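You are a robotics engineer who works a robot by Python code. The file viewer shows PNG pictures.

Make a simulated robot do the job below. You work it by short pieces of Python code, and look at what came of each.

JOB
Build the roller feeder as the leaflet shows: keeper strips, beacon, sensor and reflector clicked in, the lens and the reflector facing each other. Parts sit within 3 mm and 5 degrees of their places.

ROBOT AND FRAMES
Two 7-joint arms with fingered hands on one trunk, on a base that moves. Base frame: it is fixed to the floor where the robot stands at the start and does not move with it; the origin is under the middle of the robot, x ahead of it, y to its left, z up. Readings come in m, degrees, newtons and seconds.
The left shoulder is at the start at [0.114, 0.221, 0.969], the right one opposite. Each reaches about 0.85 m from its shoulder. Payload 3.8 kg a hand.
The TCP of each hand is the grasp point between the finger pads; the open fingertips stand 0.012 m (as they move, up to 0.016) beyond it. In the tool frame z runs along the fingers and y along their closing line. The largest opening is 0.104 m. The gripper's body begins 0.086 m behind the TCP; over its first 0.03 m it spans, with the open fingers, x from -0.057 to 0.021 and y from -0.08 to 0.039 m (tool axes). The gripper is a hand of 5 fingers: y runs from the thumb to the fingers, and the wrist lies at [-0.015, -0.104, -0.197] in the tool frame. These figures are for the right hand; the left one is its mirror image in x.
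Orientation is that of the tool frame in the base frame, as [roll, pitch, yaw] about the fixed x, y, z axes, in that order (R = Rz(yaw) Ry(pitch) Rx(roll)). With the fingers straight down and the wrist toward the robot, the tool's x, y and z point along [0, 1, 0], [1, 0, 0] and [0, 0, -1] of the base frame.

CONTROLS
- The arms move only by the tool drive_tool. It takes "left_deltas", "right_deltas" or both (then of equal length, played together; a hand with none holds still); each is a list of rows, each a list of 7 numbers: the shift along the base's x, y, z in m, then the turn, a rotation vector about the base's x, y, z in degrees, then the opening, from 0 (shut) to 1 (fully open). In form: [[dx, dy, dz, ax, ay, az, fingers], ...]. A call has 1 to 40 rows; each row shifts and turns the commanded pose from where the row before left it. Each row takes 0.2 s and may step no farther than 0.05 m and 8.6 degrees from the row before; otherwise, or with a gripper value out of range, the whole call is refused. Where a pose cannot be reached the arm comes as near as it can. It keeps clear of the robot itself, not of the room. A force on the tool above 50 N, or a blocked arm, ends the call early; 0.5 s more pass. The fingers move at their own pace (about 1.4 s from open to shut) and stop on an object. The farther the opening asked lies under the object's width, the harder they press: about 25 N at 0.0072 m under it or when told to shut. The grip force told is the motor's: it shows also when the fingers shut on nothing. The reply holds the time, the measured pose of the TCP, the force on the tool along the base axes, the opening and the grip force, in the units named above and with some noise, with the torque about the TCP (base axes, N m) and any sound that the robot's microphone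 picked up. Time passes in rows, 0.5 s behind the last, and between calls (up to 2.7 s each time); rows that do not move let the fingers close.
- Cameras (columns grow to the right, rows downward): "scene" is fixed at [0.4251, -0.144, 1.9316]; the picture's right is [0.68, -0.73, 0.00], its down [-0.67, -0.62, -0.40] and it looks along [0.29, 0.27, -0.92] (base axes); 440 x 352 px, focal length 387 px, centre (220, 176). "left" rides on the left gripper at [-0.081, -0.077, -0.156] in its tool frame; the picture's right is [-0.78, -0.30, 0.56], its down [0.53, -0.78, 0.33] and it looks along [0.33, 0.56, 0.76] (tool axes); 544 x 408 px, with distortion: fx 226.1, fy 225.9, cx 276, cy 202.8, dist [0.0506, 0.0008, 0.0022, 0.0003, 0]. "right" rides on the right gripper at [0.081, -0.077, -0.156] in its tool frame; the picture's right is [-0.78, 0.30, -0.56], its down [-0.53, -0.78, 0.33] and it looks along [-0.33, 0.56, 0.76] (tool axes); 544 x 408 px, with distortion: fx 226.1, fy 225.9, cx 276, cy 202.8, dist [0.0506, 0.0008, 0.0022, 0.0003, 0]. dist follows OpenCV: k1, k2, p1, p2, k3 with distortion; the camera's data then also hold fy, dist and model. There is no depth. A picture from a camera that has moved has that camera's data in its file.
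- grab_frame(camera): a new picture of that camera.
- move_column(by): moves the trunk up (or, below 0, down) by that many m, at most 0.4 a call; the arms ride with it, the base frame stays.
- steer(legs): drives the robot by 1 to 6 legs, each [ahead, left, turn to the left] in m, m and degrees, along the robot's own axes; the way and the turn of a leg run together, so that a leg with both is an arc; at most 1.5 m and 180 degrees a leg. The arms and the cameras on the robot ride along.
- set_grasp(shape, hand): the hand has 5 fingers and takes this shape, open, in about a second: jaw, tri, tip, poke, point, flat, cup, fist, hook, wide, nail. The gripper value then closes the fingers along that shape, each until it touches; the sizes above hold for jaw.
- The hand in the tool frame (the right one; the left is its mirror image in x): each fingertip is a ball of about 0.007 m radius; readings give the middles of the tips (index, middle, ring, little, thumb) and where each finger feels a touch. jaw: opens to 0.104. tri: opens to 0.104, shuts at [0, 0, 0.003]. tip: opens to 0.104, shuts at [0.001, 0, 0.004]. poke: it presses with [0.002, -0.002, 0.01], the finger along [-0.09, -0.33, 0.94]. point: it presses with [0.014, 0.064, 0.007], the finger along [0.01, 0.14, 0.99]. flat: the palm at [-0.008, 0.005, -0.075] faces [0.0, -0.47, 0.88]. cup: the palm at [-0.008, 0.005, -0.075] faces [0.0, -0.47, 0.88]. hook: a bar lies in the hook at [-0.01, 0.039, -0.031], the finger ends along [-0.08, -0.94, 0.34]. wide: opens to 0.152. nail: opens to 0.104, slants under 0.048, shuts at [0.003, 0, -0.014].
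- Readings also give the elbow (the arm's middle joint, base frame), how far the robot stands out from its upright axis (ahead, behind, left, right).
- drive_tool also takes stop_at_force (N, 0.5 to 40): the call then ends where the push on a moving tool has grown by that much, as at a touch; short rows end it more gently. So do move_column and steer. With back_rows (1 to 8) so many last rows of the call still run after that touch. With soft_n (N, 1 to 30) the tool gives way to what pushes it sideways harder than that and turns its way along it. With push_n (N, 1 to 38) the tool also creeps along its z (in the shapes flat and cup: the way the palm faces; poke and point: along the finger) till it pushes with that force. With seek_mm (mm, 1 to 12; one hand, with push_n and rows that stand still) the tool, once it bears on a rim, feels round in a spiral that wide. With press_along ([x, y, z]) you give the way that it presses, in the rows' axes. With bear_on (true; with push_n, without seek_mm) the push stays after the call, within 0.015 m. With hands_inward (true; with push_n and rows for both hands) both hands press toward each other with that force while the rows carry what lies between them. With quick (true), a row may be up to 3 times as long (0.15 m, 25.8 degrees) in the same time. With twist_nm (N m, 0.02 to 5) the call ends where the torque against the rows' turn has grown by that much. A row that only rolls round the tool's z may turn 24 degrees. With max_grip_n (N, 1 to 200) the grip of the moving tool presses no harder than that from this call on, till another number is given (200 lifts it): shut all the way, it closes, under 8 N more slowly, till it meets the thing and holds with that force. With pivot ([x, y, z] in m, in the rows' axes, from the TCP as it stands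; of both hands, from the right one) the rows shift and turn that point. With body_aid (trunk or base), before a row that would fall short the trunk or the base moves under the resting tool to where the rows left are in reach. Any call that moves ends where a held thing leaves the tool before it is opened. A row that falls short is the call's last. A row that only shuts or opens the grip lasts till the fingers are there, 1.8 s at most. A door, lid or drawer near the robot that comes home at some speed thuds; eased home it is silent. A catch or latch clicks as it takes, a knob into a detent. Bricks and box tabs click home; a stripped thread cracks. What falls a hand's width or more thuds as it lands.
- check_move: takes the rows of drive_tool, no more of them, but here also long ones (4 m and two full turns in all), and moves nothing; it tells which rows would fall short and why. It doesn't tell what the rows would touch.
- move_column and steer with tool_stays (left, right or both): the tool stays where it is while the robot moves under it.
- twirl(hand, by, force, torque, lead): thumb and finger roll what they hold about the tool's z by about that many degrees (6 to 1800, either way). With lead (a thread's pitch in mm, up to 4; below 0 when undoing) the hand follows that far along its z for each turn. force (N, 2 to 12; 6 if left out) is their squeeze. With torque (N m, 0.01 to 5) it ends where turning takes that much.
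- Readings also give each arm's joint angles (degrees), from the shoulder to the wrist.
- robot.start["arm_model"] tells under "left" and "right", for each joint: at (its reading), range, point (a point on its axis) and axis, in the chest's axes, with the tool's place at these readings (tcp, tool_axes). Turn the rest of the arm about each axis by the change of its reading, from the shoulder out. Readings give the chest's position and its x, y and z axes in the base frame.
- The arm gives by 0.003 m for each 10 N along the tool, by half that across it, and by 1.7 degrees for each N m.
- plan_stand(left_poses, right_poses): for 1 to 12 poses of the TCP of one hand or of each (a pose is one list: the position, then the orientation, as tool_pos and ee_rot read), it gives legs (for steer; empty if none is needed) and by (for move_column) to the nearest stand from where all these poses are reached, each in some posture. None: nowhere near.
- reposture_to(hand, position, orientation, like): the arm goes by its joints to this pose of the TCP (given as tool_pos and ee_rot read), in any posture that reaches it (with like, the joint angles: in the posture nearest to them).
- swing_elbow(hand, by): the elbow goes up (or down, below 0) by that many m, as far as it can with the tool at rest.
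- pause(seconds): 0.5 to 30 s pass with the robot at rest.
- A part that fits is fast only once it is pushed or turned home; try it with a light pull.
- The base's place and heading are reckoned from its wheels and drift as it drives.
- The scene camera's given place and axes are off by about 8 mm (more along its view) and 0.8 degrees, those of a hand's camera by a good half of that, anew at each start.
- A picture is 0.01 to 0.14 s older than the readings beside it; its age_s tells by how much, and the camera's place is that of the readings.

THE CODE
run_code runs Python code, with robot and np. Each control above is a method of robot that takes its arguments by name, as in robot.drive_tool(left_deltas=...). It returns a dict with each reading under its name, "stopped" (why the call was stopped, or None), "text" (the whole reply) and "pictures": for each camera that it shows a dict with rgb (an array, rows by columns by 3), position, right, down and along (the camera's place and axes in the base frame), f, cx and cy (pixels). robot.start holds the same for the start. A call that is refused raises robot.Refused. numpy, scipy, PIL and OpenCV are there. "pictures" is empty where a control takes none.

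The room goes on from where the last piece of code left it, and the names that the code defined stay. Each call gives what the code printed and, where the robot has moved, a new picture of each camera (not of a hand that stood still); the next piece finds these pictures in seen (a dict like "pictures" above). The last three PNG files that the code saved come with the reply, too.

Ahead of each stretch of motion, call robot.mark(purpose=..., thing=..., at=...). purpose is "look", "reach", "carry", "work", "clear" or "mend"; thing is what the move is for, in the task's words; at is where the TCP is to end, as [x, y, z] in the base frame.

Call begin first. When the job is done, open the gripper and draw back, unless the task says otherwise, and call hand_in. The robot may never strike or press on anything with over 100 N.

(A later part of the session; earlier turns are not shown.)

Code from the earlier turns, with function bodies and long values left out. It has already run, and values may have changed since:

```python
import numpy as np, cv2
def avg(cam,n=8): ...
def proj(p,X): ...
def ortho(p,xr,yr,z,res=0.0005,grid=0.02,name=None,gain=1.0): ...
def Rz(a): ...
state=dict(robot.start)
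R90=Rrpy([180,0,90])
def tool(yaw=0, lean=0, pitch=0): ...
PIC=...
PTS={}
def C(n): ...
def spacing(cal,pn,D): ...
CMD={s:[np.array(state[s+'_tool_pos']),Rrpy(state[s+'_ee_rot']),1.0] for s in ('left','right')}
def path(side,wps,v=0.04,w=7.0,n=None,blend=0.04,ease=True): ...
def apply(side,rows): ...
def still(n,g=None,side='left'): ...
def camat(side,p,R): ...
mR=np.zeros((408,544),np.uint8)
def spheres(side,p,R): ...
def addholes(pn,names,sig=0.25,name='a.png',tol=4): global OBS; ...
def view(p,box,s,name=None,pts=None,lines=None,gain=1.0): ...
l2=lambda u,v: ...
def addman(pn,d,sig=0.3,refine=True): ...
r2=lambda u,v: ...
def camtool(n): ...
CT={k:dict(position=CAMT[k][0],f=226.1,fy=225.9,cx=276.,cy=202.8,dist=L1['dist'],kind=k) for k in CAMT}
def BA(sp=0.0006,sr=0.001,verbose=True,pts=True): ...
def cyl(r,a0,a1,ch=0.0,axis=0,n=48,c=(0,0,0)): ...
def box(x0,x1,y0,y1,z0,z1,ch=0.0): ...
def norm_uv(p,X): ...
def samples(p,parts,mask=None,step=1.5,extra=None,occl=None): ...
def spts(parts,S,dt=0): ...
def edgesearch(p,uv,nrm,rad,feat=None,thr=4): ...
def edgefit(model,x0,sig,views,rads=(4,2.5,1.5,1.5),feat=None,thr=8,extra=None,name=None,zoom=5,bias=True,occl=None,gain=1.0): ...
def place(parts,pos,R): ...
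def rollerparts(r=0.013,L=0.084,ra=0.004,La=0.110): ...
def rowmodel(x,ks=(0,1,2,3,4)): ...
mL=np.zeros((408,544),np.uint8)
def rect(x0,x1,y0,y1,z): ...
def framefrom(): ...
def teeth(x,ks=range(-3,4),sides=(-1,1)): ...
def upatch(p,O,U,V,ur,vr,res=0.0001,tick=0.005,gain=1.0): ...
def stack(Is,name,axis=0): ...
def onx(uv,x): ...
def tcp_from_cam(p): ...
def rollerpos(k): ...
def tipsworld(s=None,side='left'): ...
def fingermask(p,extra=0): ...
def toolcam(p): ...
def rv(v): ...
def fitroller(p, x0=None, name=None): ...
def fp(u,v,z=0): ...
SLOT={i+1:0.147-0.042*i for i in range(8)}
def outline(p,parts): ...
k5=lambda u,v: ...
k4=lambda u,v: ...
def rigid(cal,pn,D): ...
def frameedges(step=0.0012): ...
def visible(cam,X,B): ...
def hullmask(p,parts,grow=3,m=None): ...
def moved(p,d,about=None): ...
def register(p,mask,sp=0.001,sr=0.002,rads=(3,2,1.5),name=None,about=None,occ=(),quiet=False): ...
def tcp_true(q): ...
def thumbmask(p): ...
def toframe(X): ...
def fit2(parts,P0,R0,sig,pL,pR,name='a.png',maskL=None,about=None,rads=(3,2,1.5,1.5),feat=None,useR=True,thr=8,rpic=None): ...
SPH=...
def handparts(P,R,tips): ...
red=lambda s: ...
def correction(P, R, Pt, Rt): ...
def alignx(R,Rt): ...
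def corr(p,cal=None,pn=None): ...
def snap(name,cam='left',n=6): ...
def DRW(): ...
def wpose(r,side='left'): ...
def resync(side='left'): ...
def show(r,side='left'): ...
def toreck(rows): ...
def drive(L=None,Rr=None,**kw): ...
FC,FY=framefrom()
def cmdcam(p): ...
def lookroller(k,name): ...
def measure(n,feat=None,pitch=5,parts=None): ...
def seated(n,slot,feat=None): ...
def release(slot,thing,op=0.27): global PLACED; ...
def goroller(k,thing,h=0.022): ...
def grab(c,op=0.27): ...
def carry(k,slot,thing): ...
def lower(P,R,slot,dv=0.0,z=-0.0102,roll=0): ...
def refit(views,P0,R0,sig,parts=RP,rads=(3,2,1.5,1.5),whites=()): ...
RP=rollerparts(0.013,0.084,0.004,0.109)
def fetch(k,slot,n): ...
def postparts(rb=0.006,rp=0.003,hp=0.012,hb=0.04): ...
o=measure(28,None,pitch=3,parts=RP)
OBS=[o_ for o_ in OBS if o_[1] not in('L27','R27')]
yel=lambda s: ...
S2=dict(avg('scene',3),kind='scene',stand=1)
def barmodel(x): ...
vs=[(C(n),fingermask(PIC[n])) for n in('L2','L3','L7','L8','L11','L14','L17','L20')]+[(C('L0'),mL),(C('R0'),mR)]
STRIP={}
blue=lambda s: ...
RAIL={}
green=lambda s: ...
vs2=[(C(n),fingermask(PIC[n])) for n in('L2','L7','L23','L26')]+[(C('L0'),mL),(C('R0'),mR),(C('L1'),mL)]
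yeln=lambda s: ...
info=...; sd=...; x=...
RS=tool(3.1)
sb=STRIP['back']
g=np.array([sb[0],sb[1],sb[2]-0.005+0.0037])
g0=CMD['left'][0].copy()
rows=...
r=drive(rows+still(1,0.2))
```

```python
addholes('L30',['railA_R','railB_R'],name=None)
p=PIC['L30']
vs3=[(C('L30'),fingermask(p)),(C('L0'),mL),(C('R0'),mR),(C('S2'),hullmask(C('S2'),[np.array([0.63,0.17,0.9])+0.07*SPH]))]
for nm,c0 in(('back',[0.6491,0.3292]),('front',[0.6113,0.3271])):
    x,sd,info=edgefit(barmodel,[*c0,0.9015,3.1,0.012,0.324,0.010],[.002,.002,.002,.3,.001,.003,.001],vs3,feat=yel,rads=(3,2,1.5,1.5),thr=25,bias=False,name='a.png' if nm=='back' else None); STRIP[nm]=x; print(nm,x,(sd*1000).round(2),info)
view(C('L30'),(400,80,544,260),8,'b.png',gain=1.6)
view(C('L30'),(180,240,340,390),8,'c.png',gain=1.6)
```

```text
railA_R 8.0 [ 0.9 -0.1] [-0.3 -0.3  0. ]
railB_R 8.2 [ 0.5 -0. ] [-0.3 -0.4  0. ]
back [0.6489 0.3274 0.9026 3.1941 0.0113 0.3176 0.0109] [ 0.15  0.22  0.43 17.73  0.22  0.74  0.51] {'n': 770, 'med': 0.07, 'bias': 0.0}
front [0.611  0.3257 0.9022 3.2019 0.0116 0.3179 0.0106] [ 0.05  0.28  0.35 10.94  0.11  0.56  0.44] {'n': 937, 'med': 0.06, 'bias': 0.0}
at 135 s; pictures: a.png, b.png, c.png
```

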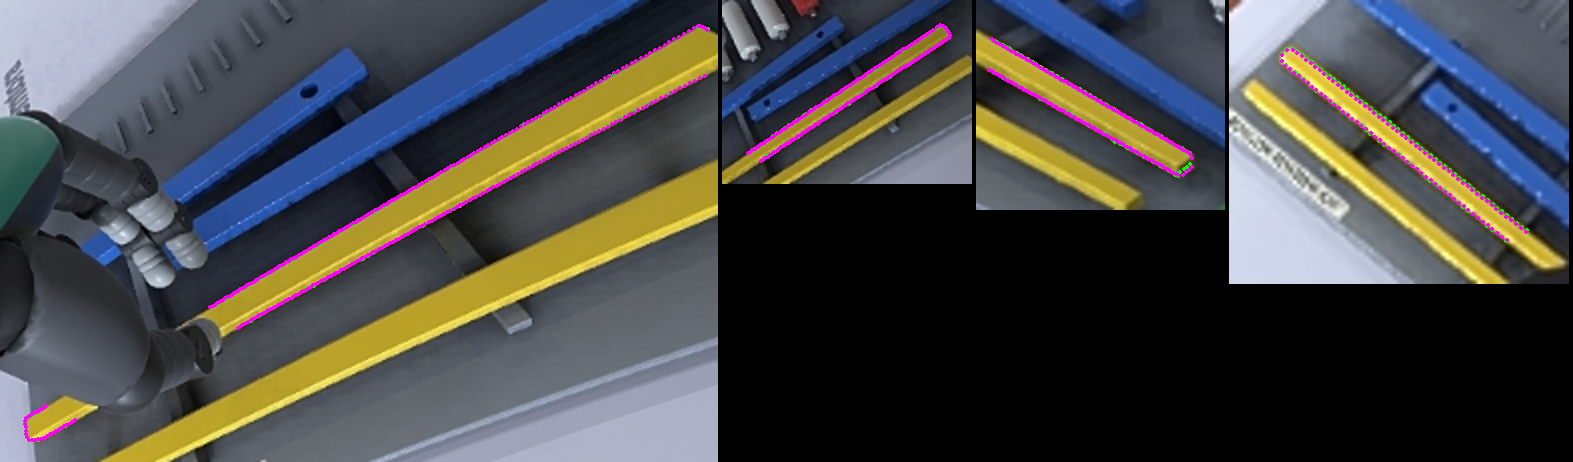

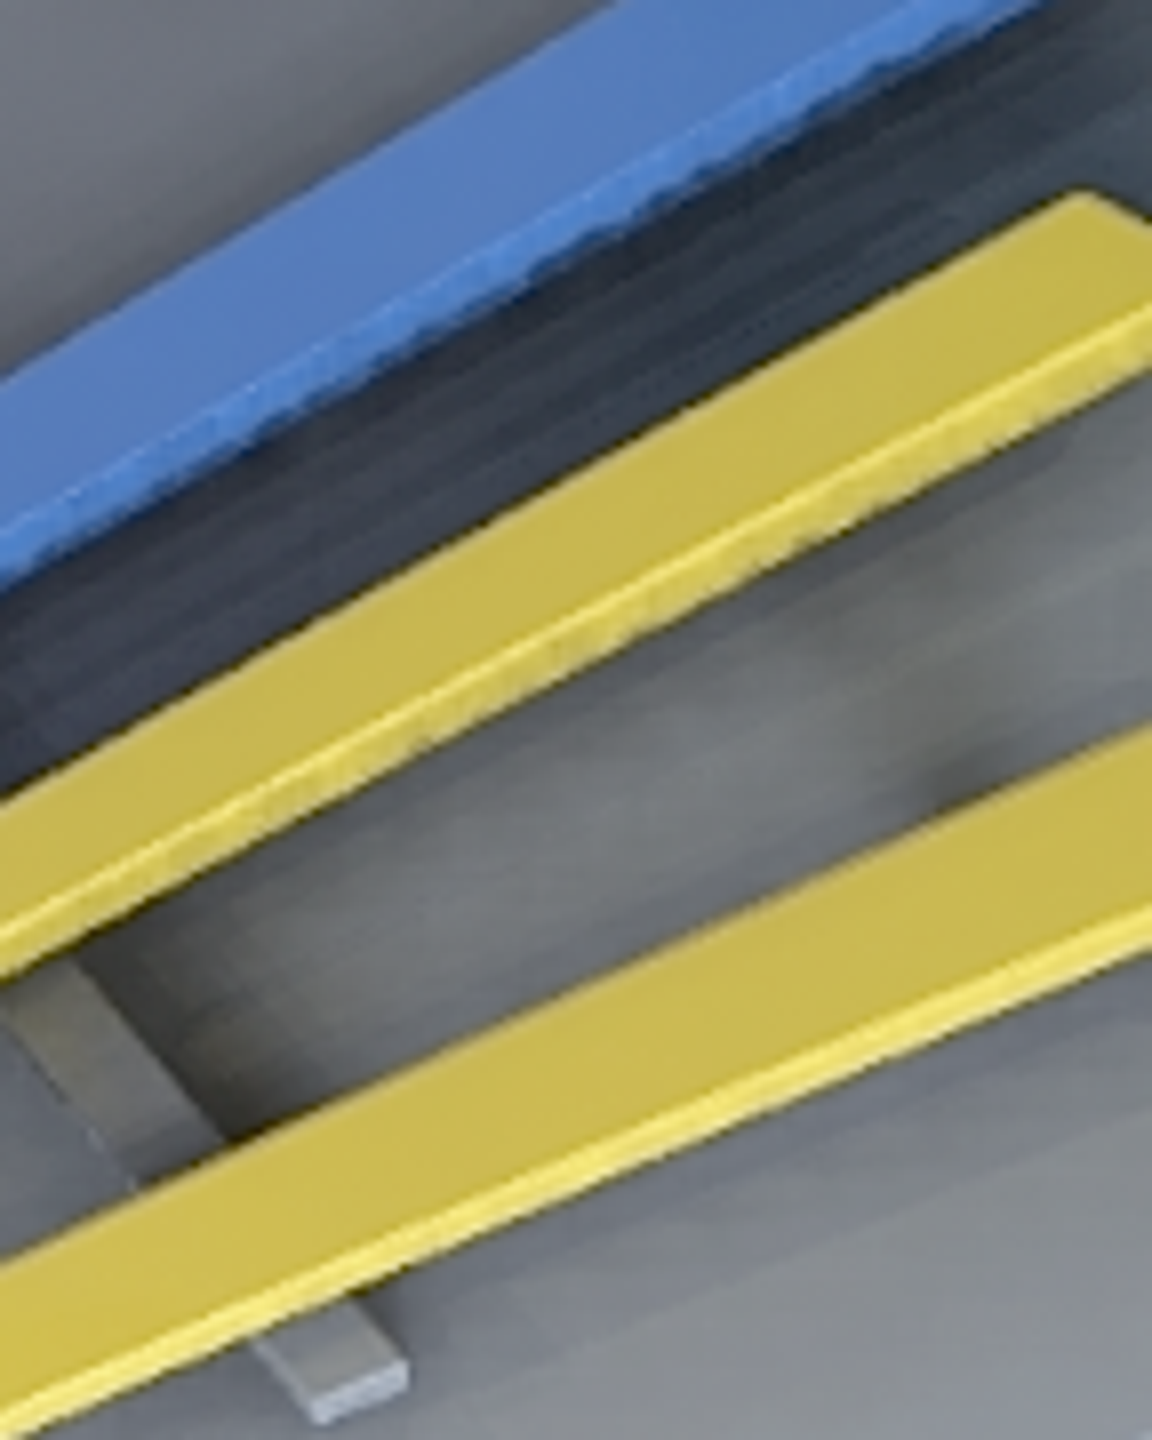

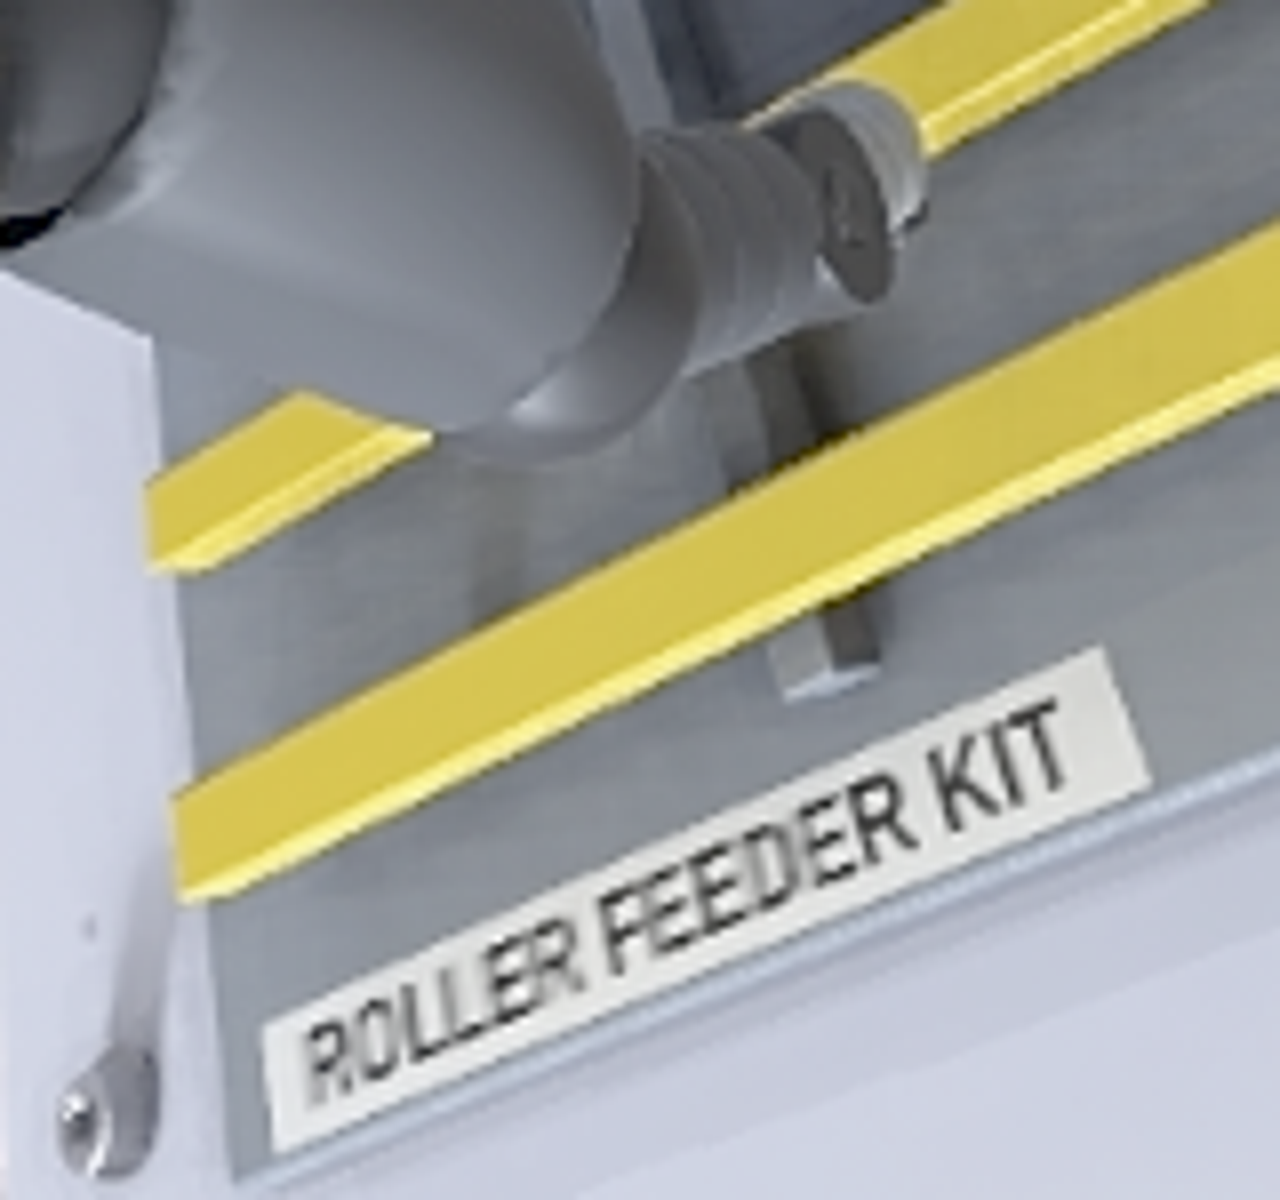

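```python
RS=tool(3.2); g=np.array([0.6489,0.3274,0.9007])-[0.0012,-0.0008,0.0]
robot.mark(purpose='reach',thing='keeper strip',at=g.tolist())
r=drive(path('left',[(g+[0,0,0.016],RS,0.15),(g,RS,0.15)],v=0.006,blend=0.008),stop_at_force=4); print(r['left_fingertips'])
p=snap('L31')
SP=[box(-0.006,0.006,-0.159,0.159,-0.010,0,0.0006)]
x,sd,info=edgefit(lambda x:place(SP,x[:3],Rz(x[3])),[0.6489,0.3274,0.902,3.2],[.002,.002,.001,.3],[(cmdcam(p),fingermask(p))],feat=yel,rads=(4,2.5,1.5,1.5),thr=25,bias=False,name='a.png'); print(x,(x[:3]-CMD['left'][0])*1000,sd*1000,info)
```

```text
t 137.5 stop None pos [0.648  0.328  0.9001] err mm [ 0.3 -0.2 -0.6] [ 0.1  0.3 -0. ] F [0.1, 0.3, 0.0] T [0.01, 0.01, 0.02] w 0.0157 gf 0.1 q [91, 124, -100, 121, 67, -42, 30] elb z 1.1843 base [0.1577, -0.0815, -20.0]
[[-0.0087, 0.0149, 0.004], [0.0087, 0.0155, 0.0035], [0.0249, -0.0065, -0.0542], [0.0363, -0.0081, -0.0619], [0.0, -0.0158, 0.0028]]
[0.6518 0.3265 0.8986 3.1378] [ 4.0749 -1.6598 -2.1357] [ 0.1568  0.1546  0.2814 16.1502] {'n': 355, 'med': 0.06, 'bias': -0.0}
at 137 s; pictures: scene, left, a.png
```

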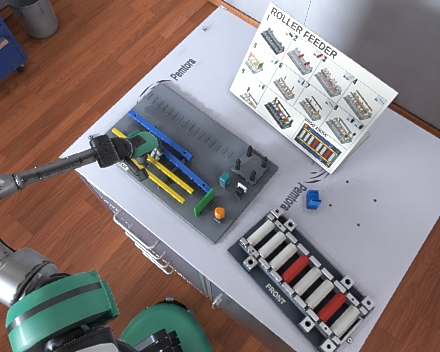

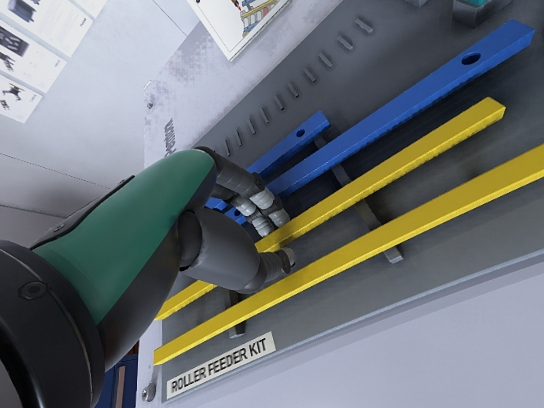

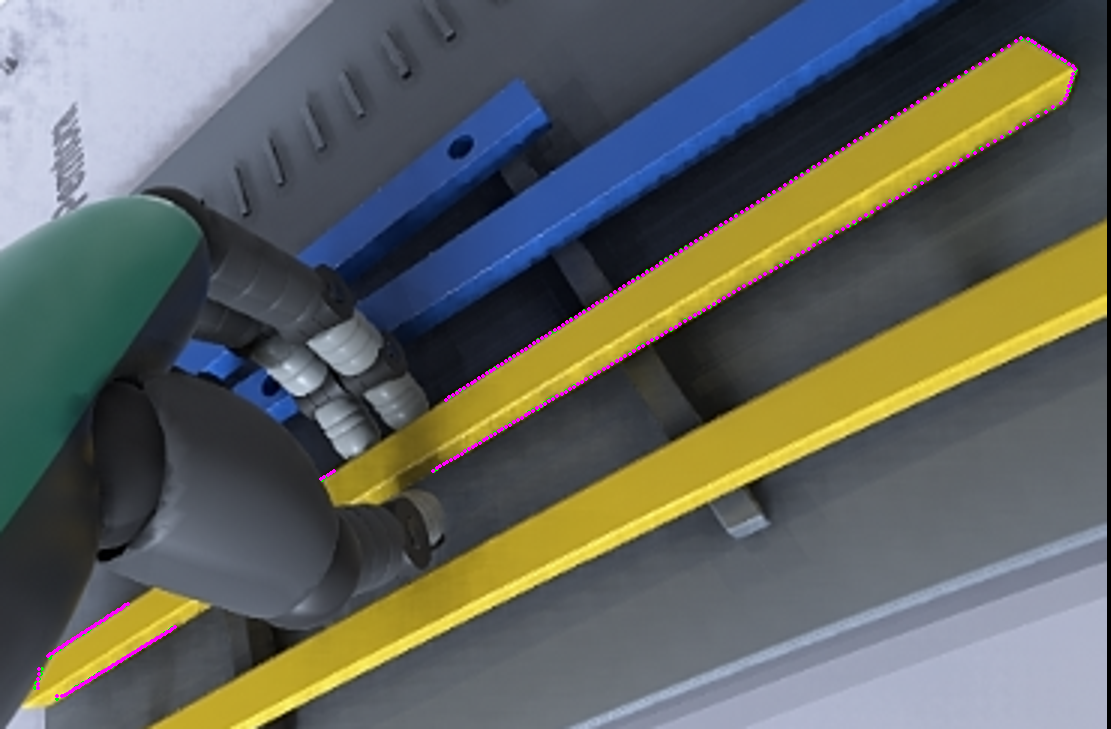

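```python
addholes('L31',['railA_R','railB_R'],name=None)
q=C('L31'); W=place(SP,STRIP['back'][:3]-[0,0,0.0005],Rz(3.2))
def wire(p,x0,x1,y0,y1,z0,z1,P,R,col=(255,0,255)):
    V=box(x0,x1,y0,y1,z0,z1)@R.T+P; out=[]
    for i in range(8):
        for j in range(i+1,8):
            if bin(i^j).count('1')==1: out.append((proj(p,np.linspace(V[i],V[j],30)),col))
    return out
ln=wire(q,-.006,.006,-.159,.159,-.01,0,STRIP['back'][:3]-[0,0,0.0005],Rz(3.2))+wire(q,-.006,.006,-.159,.159,-.01,0,STRIP['front'][:3],Rz(3.2))
stack([view(q,(135,270,235,380),8,lines=ln,gain=1.4),view(q,(430,80,530,190),8,lines=ln,gain=1.4)],'a.png',1)
print(tcp_from_cam(PIC['L31'])[0],state['left_tool_pos'],state['left_ee_rot'])
```

```text
railA_R 8.0 [-0.3 -1.5] [ 1.1 -0.5  0. ]
railB_R 8.6 [-0.6 -1.3] [ 1.8 -0.   0. ]
[0.6483 0.3275 0.9007] [0.648, 0.3287, 0.9001] [-179.7, -0.1, 93.2]
at 137 s; pictures: a.png
```

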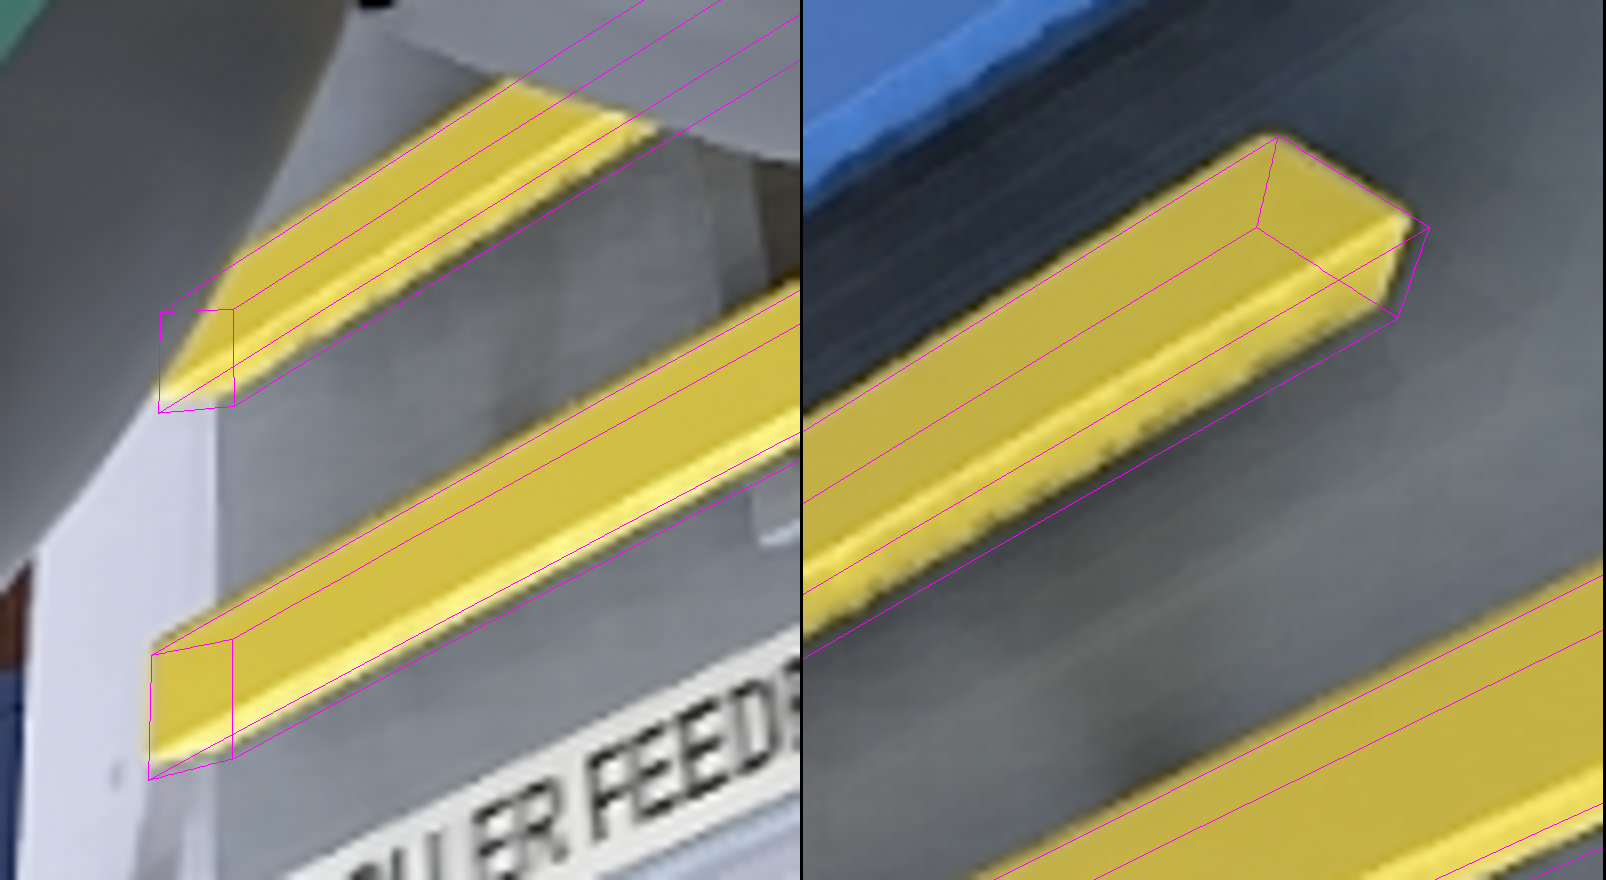

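```python
HANDPOLY=[[0,235],[30,240],[150,160],[205,142],[222,160],[222,208],[245,225],[256,250],[262,305],[240,303],[186,276],[168,305],[140,342],[108,372],[98,408],[0,408]]
def thumbmask(p):
    m=np.zeros((408,544),np.uint8); cv2.fillPoly(m,[np.array(HANDPOLY)],1)
    u=proj(corr(CT['left']),p['state']['left_fingertips'][4])[0]
    cv2.line(m,tuple(np.int32(u.round()+[-1,1])),(240,275),1,32); return m
_fm=fingermask
def fingermask(p,extra=0): return _fm(p,extra)|thumbmask(p)
r=drive([[0.0015,0,0,0,0,0,0.15]]+still(1,0.0),max_grip_n=15); print(r['left_fingertips'])
p=snap('L32')
robot.mark(purpose='carry',thing='keeper strip',at=(fp(0.05,0,0.009)).tolist())
g=CMD['left'][0].copy(); gs=g.copy()
r=drive(path('left',[(g+[0,0,0.035],None,0)],v=0.012))
p=snap('L33'); PIC['S4']=dict(avg('scene',3),kind='scene',stand=1)
def fitheld(parts,P0,R0,views,sig,feat,name='a.png',rads=(4,2.5,1.5,1.5),thr=25,ref=None):
    x,sd,info=edgefit(lambda x:place(parts,P0+x[:3],R0@rv(x[3:6])),np.zeros(6),sig,views,feat=feat,rads=rads,thr=thr,bias=False,name=name,gain=1.2)
    print('d mm',(x[:3]*1000).round(2),'deg',x[3:].round(2),'sd',(sd[:3]*1000).round(2),sd[3:].round(2),info); return P0+x[:3],R0@rv(x[3:6])
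def held(p,P,R):
    return CMD['left'][0]+CMD['left'][1]@P,CMD['left'][1]@R
for n in('L32','L33'):
    q=toolcam(PIC[n]); Ps,Rs=fitheld(SP,np.array([0,0,-0.0013]),R90.T,[(q,thumbmask(PIC[n]))],[.001,.0005,.001,2,1,1],yel)
```

```text
t 138.9 stop None pos [0.6501 0.3277 0.9003] err mm [ 0.9 -0.5 -0.4] [ 0.1  0.3 -0. ] F [-0.5, -0.4, 0.2] T [-0.01, -0.02, -0.03] w 0.0068 gf 15.0 q [91, 124, -101, 120, 67, -42, 30] elb z 1.1813 base [0.1576, -0.0815, -20.0]
   {'left_touch': [[-0.0082, 0.0056, 0.0044], [0.0095, 0.0057, 0.0039], None, None, [0.0011, -0.0059, 0.0031]]}
[[-0.0085, 0.0101, 0.004], [0.0088, 0.0095, 0.0038], [0.0247, -0.0062, -0.0613], [0.0362, -0.0087, -0.0677], [-0.0001, -0.0105, 0.0031]]
t 140.5 stop None pos [0.6512 0.3266 0.9373] err mm [ 2.  -1.6  1.6] [-0.   0.2 -0. ] F [-0.1, 0.5, -0.2] T [-0.03, 0.03, -0.01] w 0.0067 gf 14.8 q [93, 125, -96, 122, 71, -48, 26] elb z 1.1838 base [0.1577, -0.0815, -20.0]
   {'left_touch': [[-0.0075, 0.0063, 0.004], [0.0094, 0.0064, 0.0047], None, None, [-0.0004, -0.0061, 0.0028]]}
d mm [ 0.51 -0.1  -0.48] deg [ 0.17 -3.13  1.03] sd [0.47 0.29 0.4 ] [0.23 1.05 0.11] {'n': 395, 'med': 0.07, 'bias': -0.0}
d mm [ 0.41 -0.06 -0.71] deg [ 0.33 -0.6   0.45] sd [0.41 0.25 0.38] [0.21 0.94 0.11] {'n': 392, 'med': 0.09, 'bias': -0.0}
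at 140 s; pictures: scene, left, a.png
```

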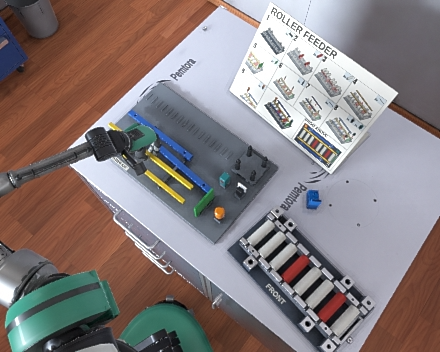

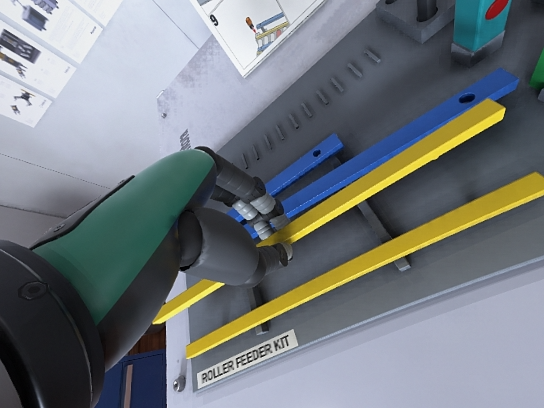

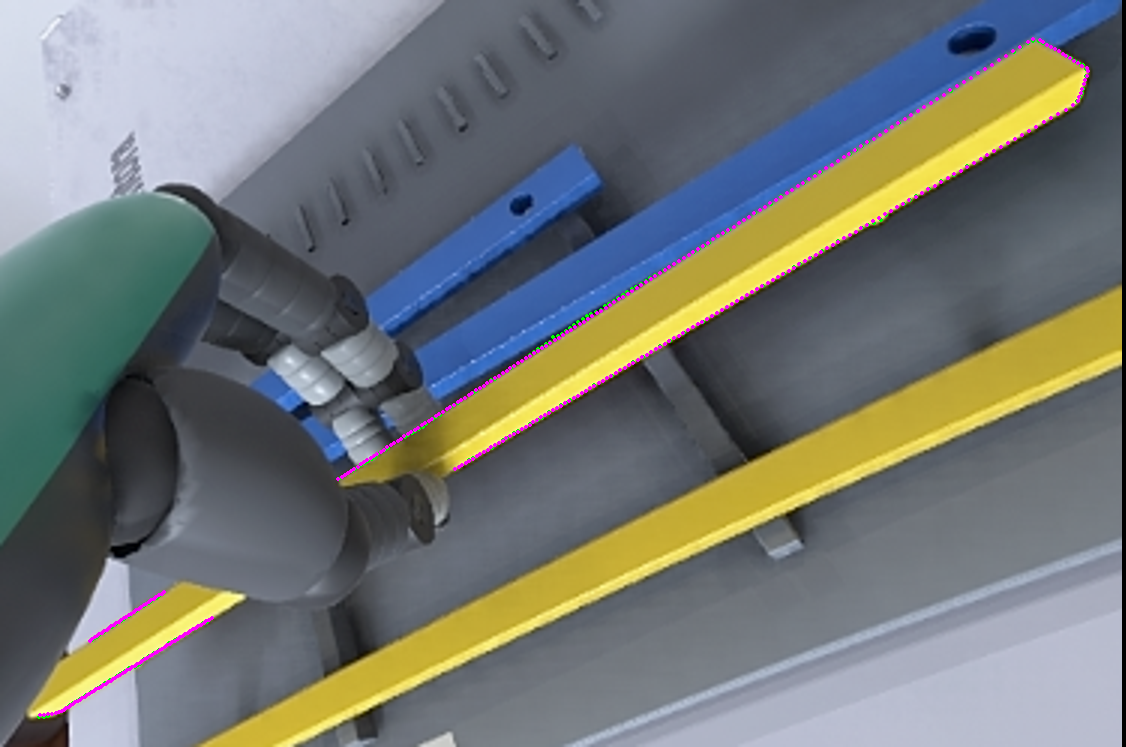

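```python
RSF=tool(FY); tgt=fp(0.05,0,0.010+0.022-0.001)
g=CMD['left'][0].copy()
rows=path('left',[(g+[0.005,-0.005,0.07],None,0),(tgt+[0,0.03,0.05],RSF,0),(tgt,RSF,0)],v=0.035,blend=0.04)
r=drive(rows+still(2,0))
snap('L34',n=8); snap('R34','right',16); PIC['S5']=dict(avg('scene',4),kind='scene',stand=1)
view(C('R34'),(0,230,220,408),7,'a.png',gain=1.2)
view(C('L34'),(380,60,544,240),7,'b.png',gain=1.3)
view(C('L34'),(135,240,300,380),7,'c.png',gain=1.3)
```

```text
t 144.9 stop None pos [ 0.7277 -0.2055  0.9614] err mm [ 1.1 -1.9  0.1] [0.1 0.4 0.2] F [0.2, -0.32, -1.37] T [0.02, -0.01, 0.0] w 0.0067 gf 15.2 q [91, 32, -86, 97, 50, -85, 81] elb z 1.1525 base [0.1577, -0.0815, -20.0]
   {'left_touch': [[-0.0079, 0.0061, 0.0041], [0.0094, 0.0057, 0.003], None, None, [0.0001, -0.0059, 0.0027]]}
at 145 s; pictures: scene, left, a.png, b.png, c.png
```

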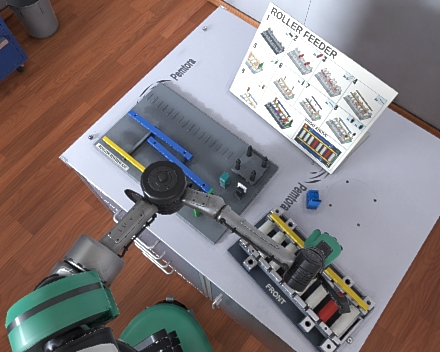

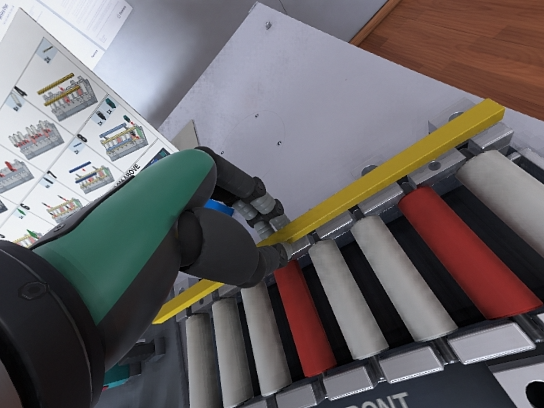

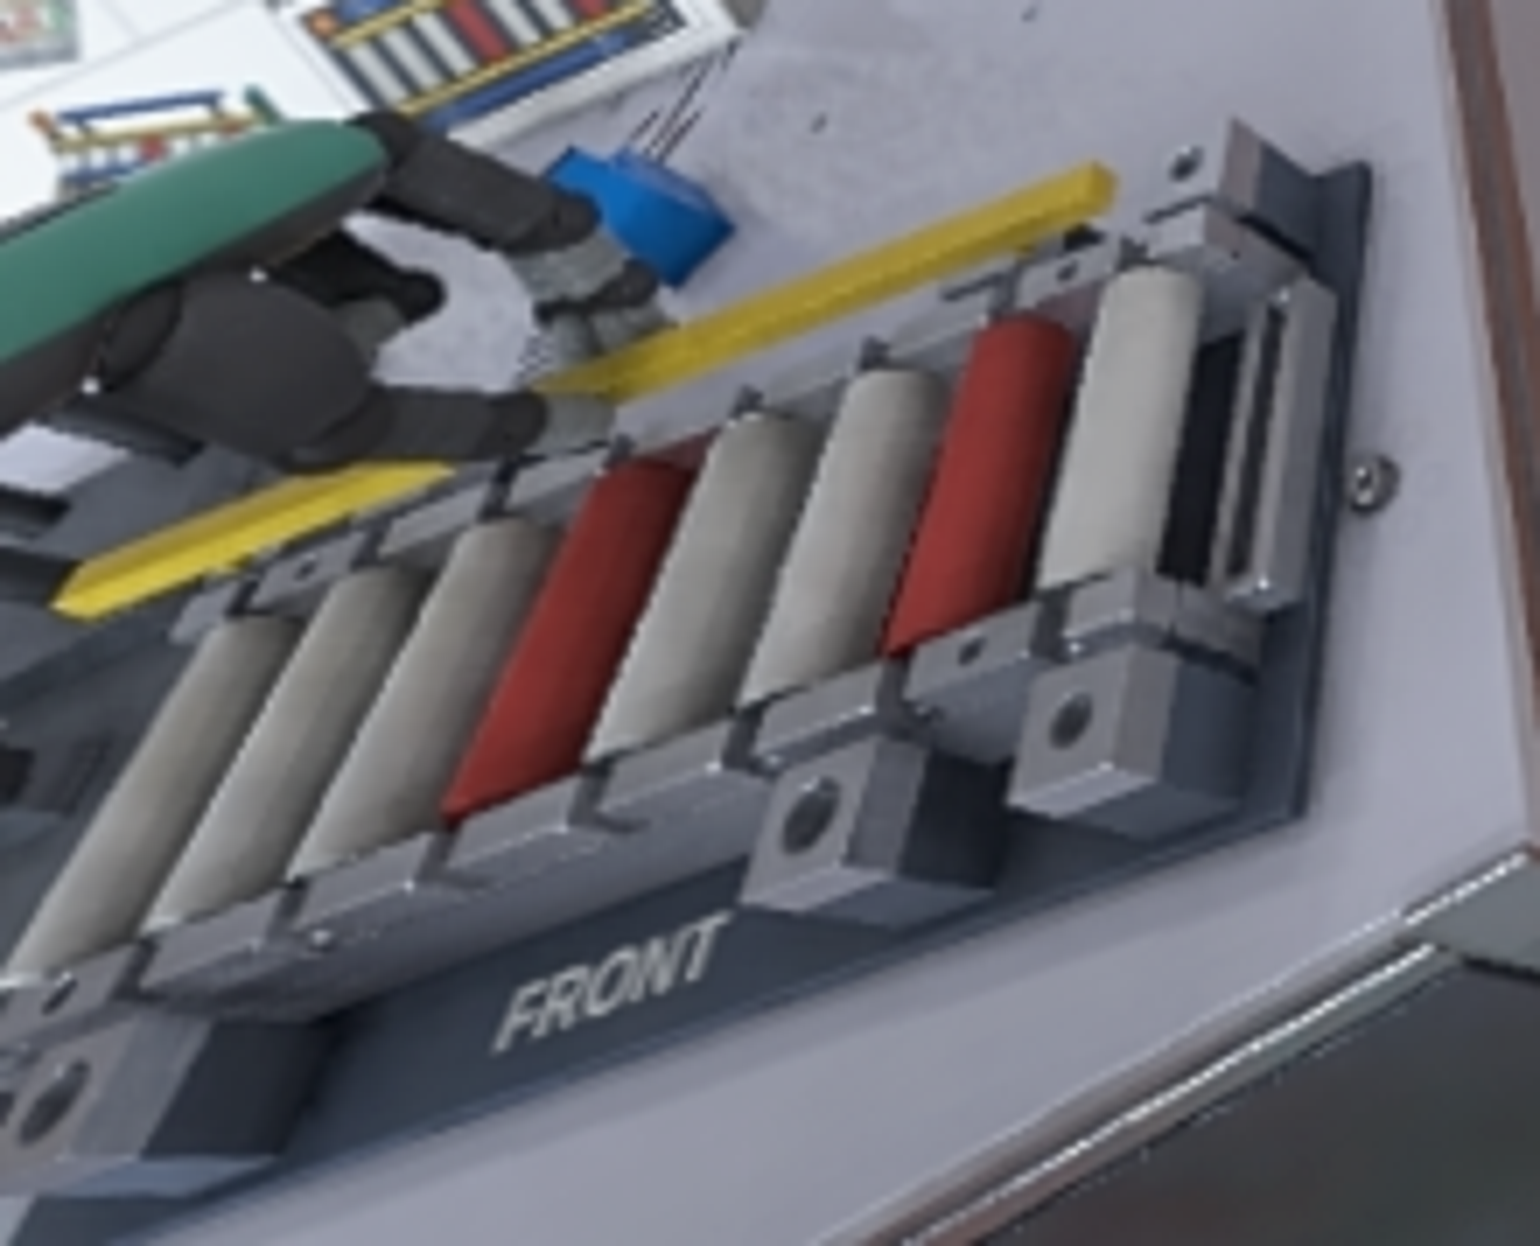

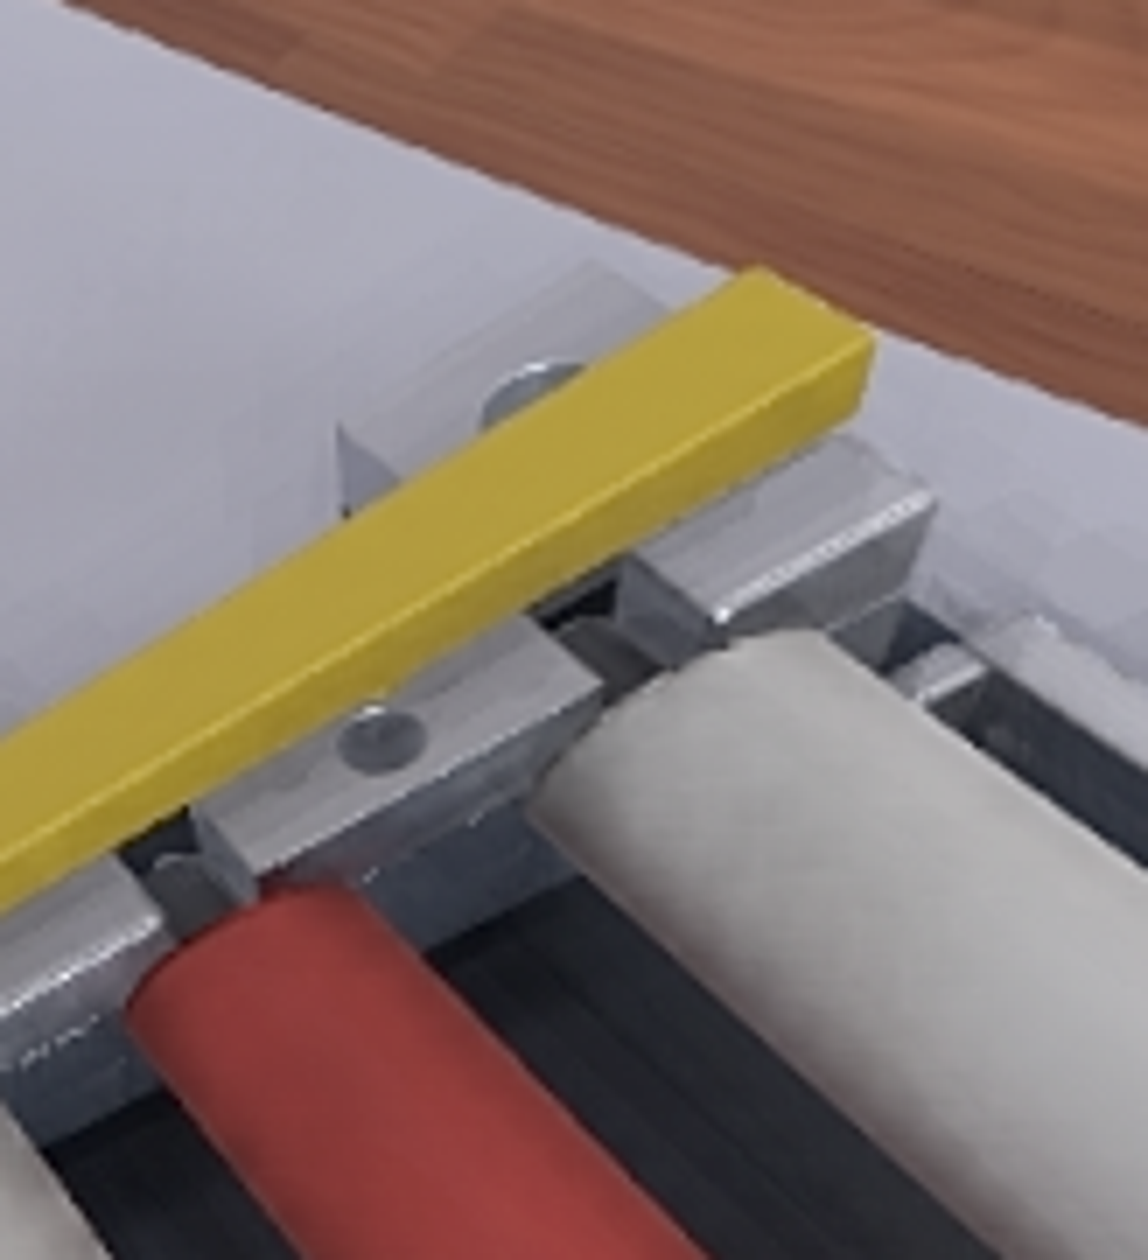

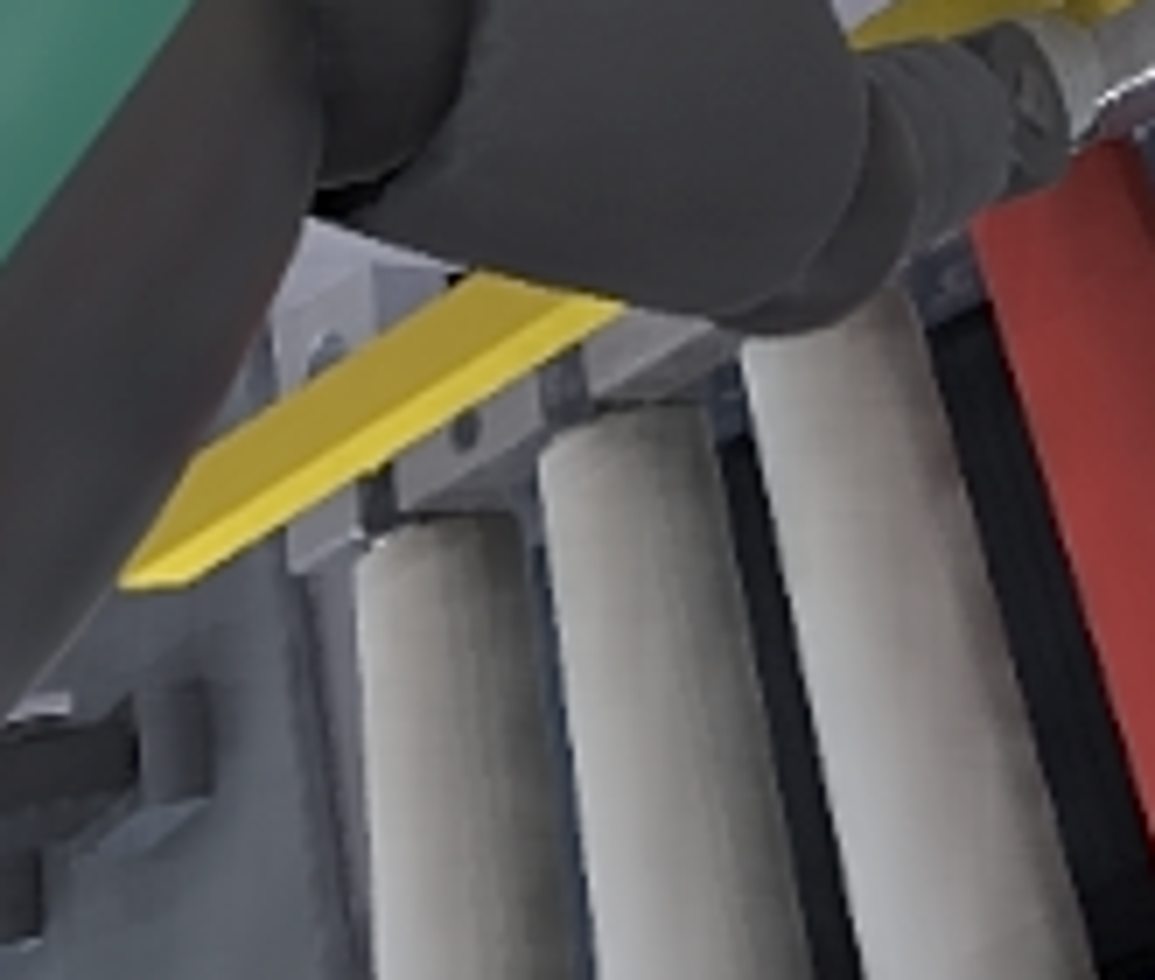

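```python
PLACED=[V for s in SLOT for V in place(RP,fp(0,SLOT[s],-0.011),Rz(FY))]
addholes('L34',['hBR','hBL'],name='c.png'); addholes('R34',['pFR','ref','sen','hFR','hBR','hBL','hFL','pFL'],name=None,sig=0.4)
q=C('L34')
def dot(p,uv,r=3):
    g=p['f32'].mean(2); x0,y0=np.int32(np.round(uv)); w=g[y0-r:y0+r+1,x0-r:x0+r+1]; bg=np.median(g[y0-r-2:y0+r+3,x0-r-2:x0+r+3]); a=np.clip(bg-w-0.08*bg,0,None); Y,X=np.mgrid[-r:r+1,-r:r+1]
    return np.array([x0+(a*X).sum()/a.sum(),y0+(a*Y).sum()/a.sum()])
for k in('dA','dB','dC','dD'):
    u=proj(q,PTS[k])[0]; print(k,u.round(1),(dot(q,u)-u).round(2))
for k in('dB','dC'): OBS.append([k,'L34',dot(q,proj(q,PTS[k])[0]),0.5])
BA(pts=['hFL','hBR','railB_R'])
FC,FY=framefrom(); print(FC,FY)
PLACED=[V for s in SLOT for V in place(RP,fp(0,SLOT[s],-0.011),Rz(FY))]
```

```text
hBR 7.4 [ 1.4 -1.5] [ 0.3 -1.3  0. ]
hBL 7.1 [0.  0.2] [-0.2  0.   0. ]
pFR 14.4 [ 0.7 -0.1] [-0.4 -1.4  0. ]
ref 10.6 [0.5 0.2] [-0.7 -1.   0. ]
sen 10.1 [0.4 0.2] [-1. -1.  0.]
hFR 6.5 [0.5 0.2] [-0.7 -1.1  0. ]
hBR 6.6 [0.3 0.1] [-0.6 -0.7  0. ]
hBL 6.5 [0.2 0.1] [-0.5 -0.7  0. ]
hFL 6.9 [ 0.8 -0.3] [-0.2 -1.5  0. ]
pFL 14.2 [ 1.  -0.5] [ 0.1 -1.6  0. ]
dA [221.9 152.3] [-0.44  0.37]
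dB [256.2 115.6] [-0.12 -0.07]
dC [278.5 143.2] [ 0.11 -0.47]
dD [237.9 183.7] [-2.82  3.13]
cost 32.6 n 281
scene [-0.002   0.0002  0.004   0.0116 -0.0085 -0.0023] +- [0.0029 0.0035 0.0013 0.0031 0.0025 0.0015]
left [0.0006 0.0058 0.0047 0.0005 0.     0.0008] +- [0.0007 0.0005 0.0009 0.0013 0.0014 0.0011]
right [ 0.0019 -0.0001  0.0033  0.0063 -0.0044 -0.0019] +- [0.0008 0.001  0.0012 0.0017 0.0014 0.0013]
drift [-0.0013 -0.001   0.007 ] +- [0.0009 0.0013 0.0014]
drift2 [-0.0002 -0.0002 -0.0008] +- [0.0015 0.0019 0.0023]
drift3 [-0.0003 -0.0002 -0.001 ] +- [0.0006 0.001  0.0012]
S rms 0.06 [] [0.]
R0 rms 0.16 [] [-0.4 -0.4  0.1  0.8 -0.4  0.1]
L1 rms 0.22 [('post_FR', [-1.0, -0.0])] [-1.  -0.  -1.1  1.7 -0.7 -0.9]
R1 rms 0.08 [] [-1.1 -1.1 -0.3  1.  -1.3  0.4]
L0 rms 0.18 [] [ 0.4  0.3  1.  -0.1  1.2 -0.4]
S0 rms 0.18 [] [0.]
L2 rms 0.24 [] [ 0.3  0.5 -0.  -0.1  0.3 -0.1]
R2 rms 0.19 [] [ 0.6 -0.1  0.  -0.3  0.6  0.7]
L5 rms 0.13 [] [-0.4  0.4 -0.1 -0.3  0.1  0. ]
L3 rms 0.21 [] [ 0.2 -0.3 -0.1 -0.2 -0.  -0.3]
L4 rms 0.09 [] [-0.4 -0.3 -0.2 -0.2 -0.1  0.3]
L7 rms 0.01 [] [ 0.1  0.1  0.2 -0.3  0.1  0.2]
R7 rms 0.06 [] [-0.1 -0.1 -0.3  0.5 -0.7 -0.5]
L28 rms 0.05 [] [-0.2 -0.2 -0.3 -0.  -0.1  0.1]
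L30 rms 0.03 [] [ 0.3 -0.1  0.4  0.1  0.3  0. ]
L31 rms 0.13 [] [-0.5 -0.3 -0.3  0.4 -0.4 -0.1]
L34 rms 0.11 [] [ 0.2  0.5 -0.3 -0.3  0.   0.5]
R34 rms 0.14 [] [ 0.1  0.1  0.3 -0.2  0.1 -0.2]
hBR [ 0.7149 -0.3295  0.9301] [0.7 0.7 1. ]
hFL [ 0.6396 -0.069   0.9301] [0.6 0.7 1. ]
railB_R [0.7306 0.2717 0.9009] [0.6 0.5 1. ]
[ 0.6772 -0.1992  0.9301] -5.518477274145985
at 145 s; pictures: c.png
```

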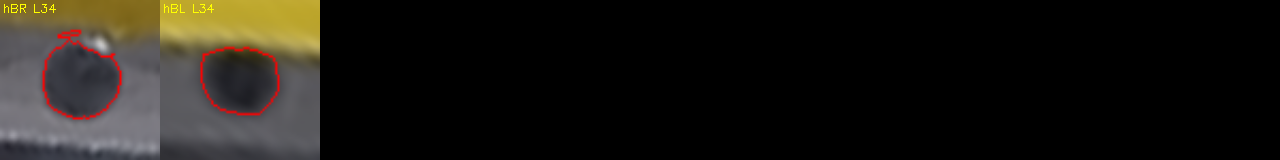

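```python
def stripparts(W=0.012,L=0.318,H=0.010,ch=0.0006): return [box(-W/2,W/2,-L/2,L/2,0,H,ch)]
def regall(n,sn,W,name=None):
    pL,pR,pS=PIC['L%d'%n],PIC['R%d'%n],PIC[sn]; HP=handparts(CMD['left'][0],CMD['left'][1],pL['state']['left_fingertips'])
    wr=CMD['left'][0]+CMD['left'][1]@[0.015,-0.104,-0.197]; el=np.array(pL['state']['left_elbow'])
    arm=[np.vstack([wr+0.055*SPH,el+0.05*SPH]),el+0.085*SPH,np.vstack([CMD['left'][0]+CMD['left'][1]@[-0.085,-0.08,-0.165]+0.03*SPH,wr+0.02*SPH])]
    qL=register(corr(pL),fingermask(pL),sp=0.001,sr=0.001,occ=W,about=CMD['left'][0],name=name)
    qR=register(corr(pR),mR,occ=W+HP,sp=0.0008,sr=0.001)
    qS=register(corr(pS),np.zeros((352,440),np.uint8),occ=W+HP+arm,sp=0.0005,sr=0.0003,rads=(1.5,1.5))
    return [(qL,thumbmask(pL)),(qR,hullmask(qR,HP,1,mR)),(qS,hullmask(qS,HP+arm,1))]
Fm=Rz(FY); P0=CMD['left'][0]+[0.001,-0.0015,-0.0085]
views=regall(34,'S5',place(stripparts(),P0,Fm),name='b.png')
x,sd,info=edgefit(lambda x:place(stripparts(*x[6:9]),P0+Fm@x[:3],Fm@rv(x[3:6])),[0,0,0,0,0,0,0.012,0.318,0.010],[.002,.002,.002,1,5,1,.0004,.001,.0004],views,feat=yel,rads=(3,2,1.5,1.5),thr=25,bias=False,name='a.png')
print(toframe(P0+Fm@x[:3])*1000,x[3:6],x[6:]*1000,(sd[:3]*1000).round(2),sd[3:6].round(2),info)
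Ps,Rs=P0+Fm@x[:3],Fm@rv(x[3:6]); dims=x[6:]
def pinl(p,P,R,pl=0.008,pr=0.003): return [l for s in(-1,1) for l in outline(p,place([cyl(pr,-pl,0,axis=2,n=16,c=(0,s*0.126,0))],P,R))]
def stripview(views,Ps,Rs,name='c.png',pl=0.008,pr=0.003):
    qL=views[0][0]; ln=wire(qL,-dims[0]/2,dims[0]/2,-dims[1]/2,dims[1]/2,0,dims[2],Ps,Rs)+pinl(qL,Ps,Rs,pl,pr)
    stack([view(qL,(410,85,520,190),9,lines=ln,gain=1.3),view(qL,(145,270,225,335),9,lines=ln,gain=1.3)],name,1)
stripview(views,Ps,Rs)
```

```text
reg left mm [ 1.19  0.43 -0.62] deg [ 0.17  0.87 -0.05] sd [0.14 0.09 0.17] n 467 med 0.25
reg right mm [-0.02  0.08  0.41] deg [-0.01 -0.01  0.06] sd [0.57 0.53 0.64] n 564 med 0.2
reg scene mm [ 0.08 -0.01  0.07] deg [-0. -0.  0.] sd [0.34 0.33 0.49] n 441 med 0.26
[49.9608  0.0333 22.5738] [0.1856 1.4562 0.4849] [ 11.837  319.4471   9.8145] [0.17 0.36 0.31] [0.14 1.48 0.07] {'n': 568, 'med': 0.08, 'bias': -0.0}
at 145 s; pictures: b.png, a.png, c.png
```

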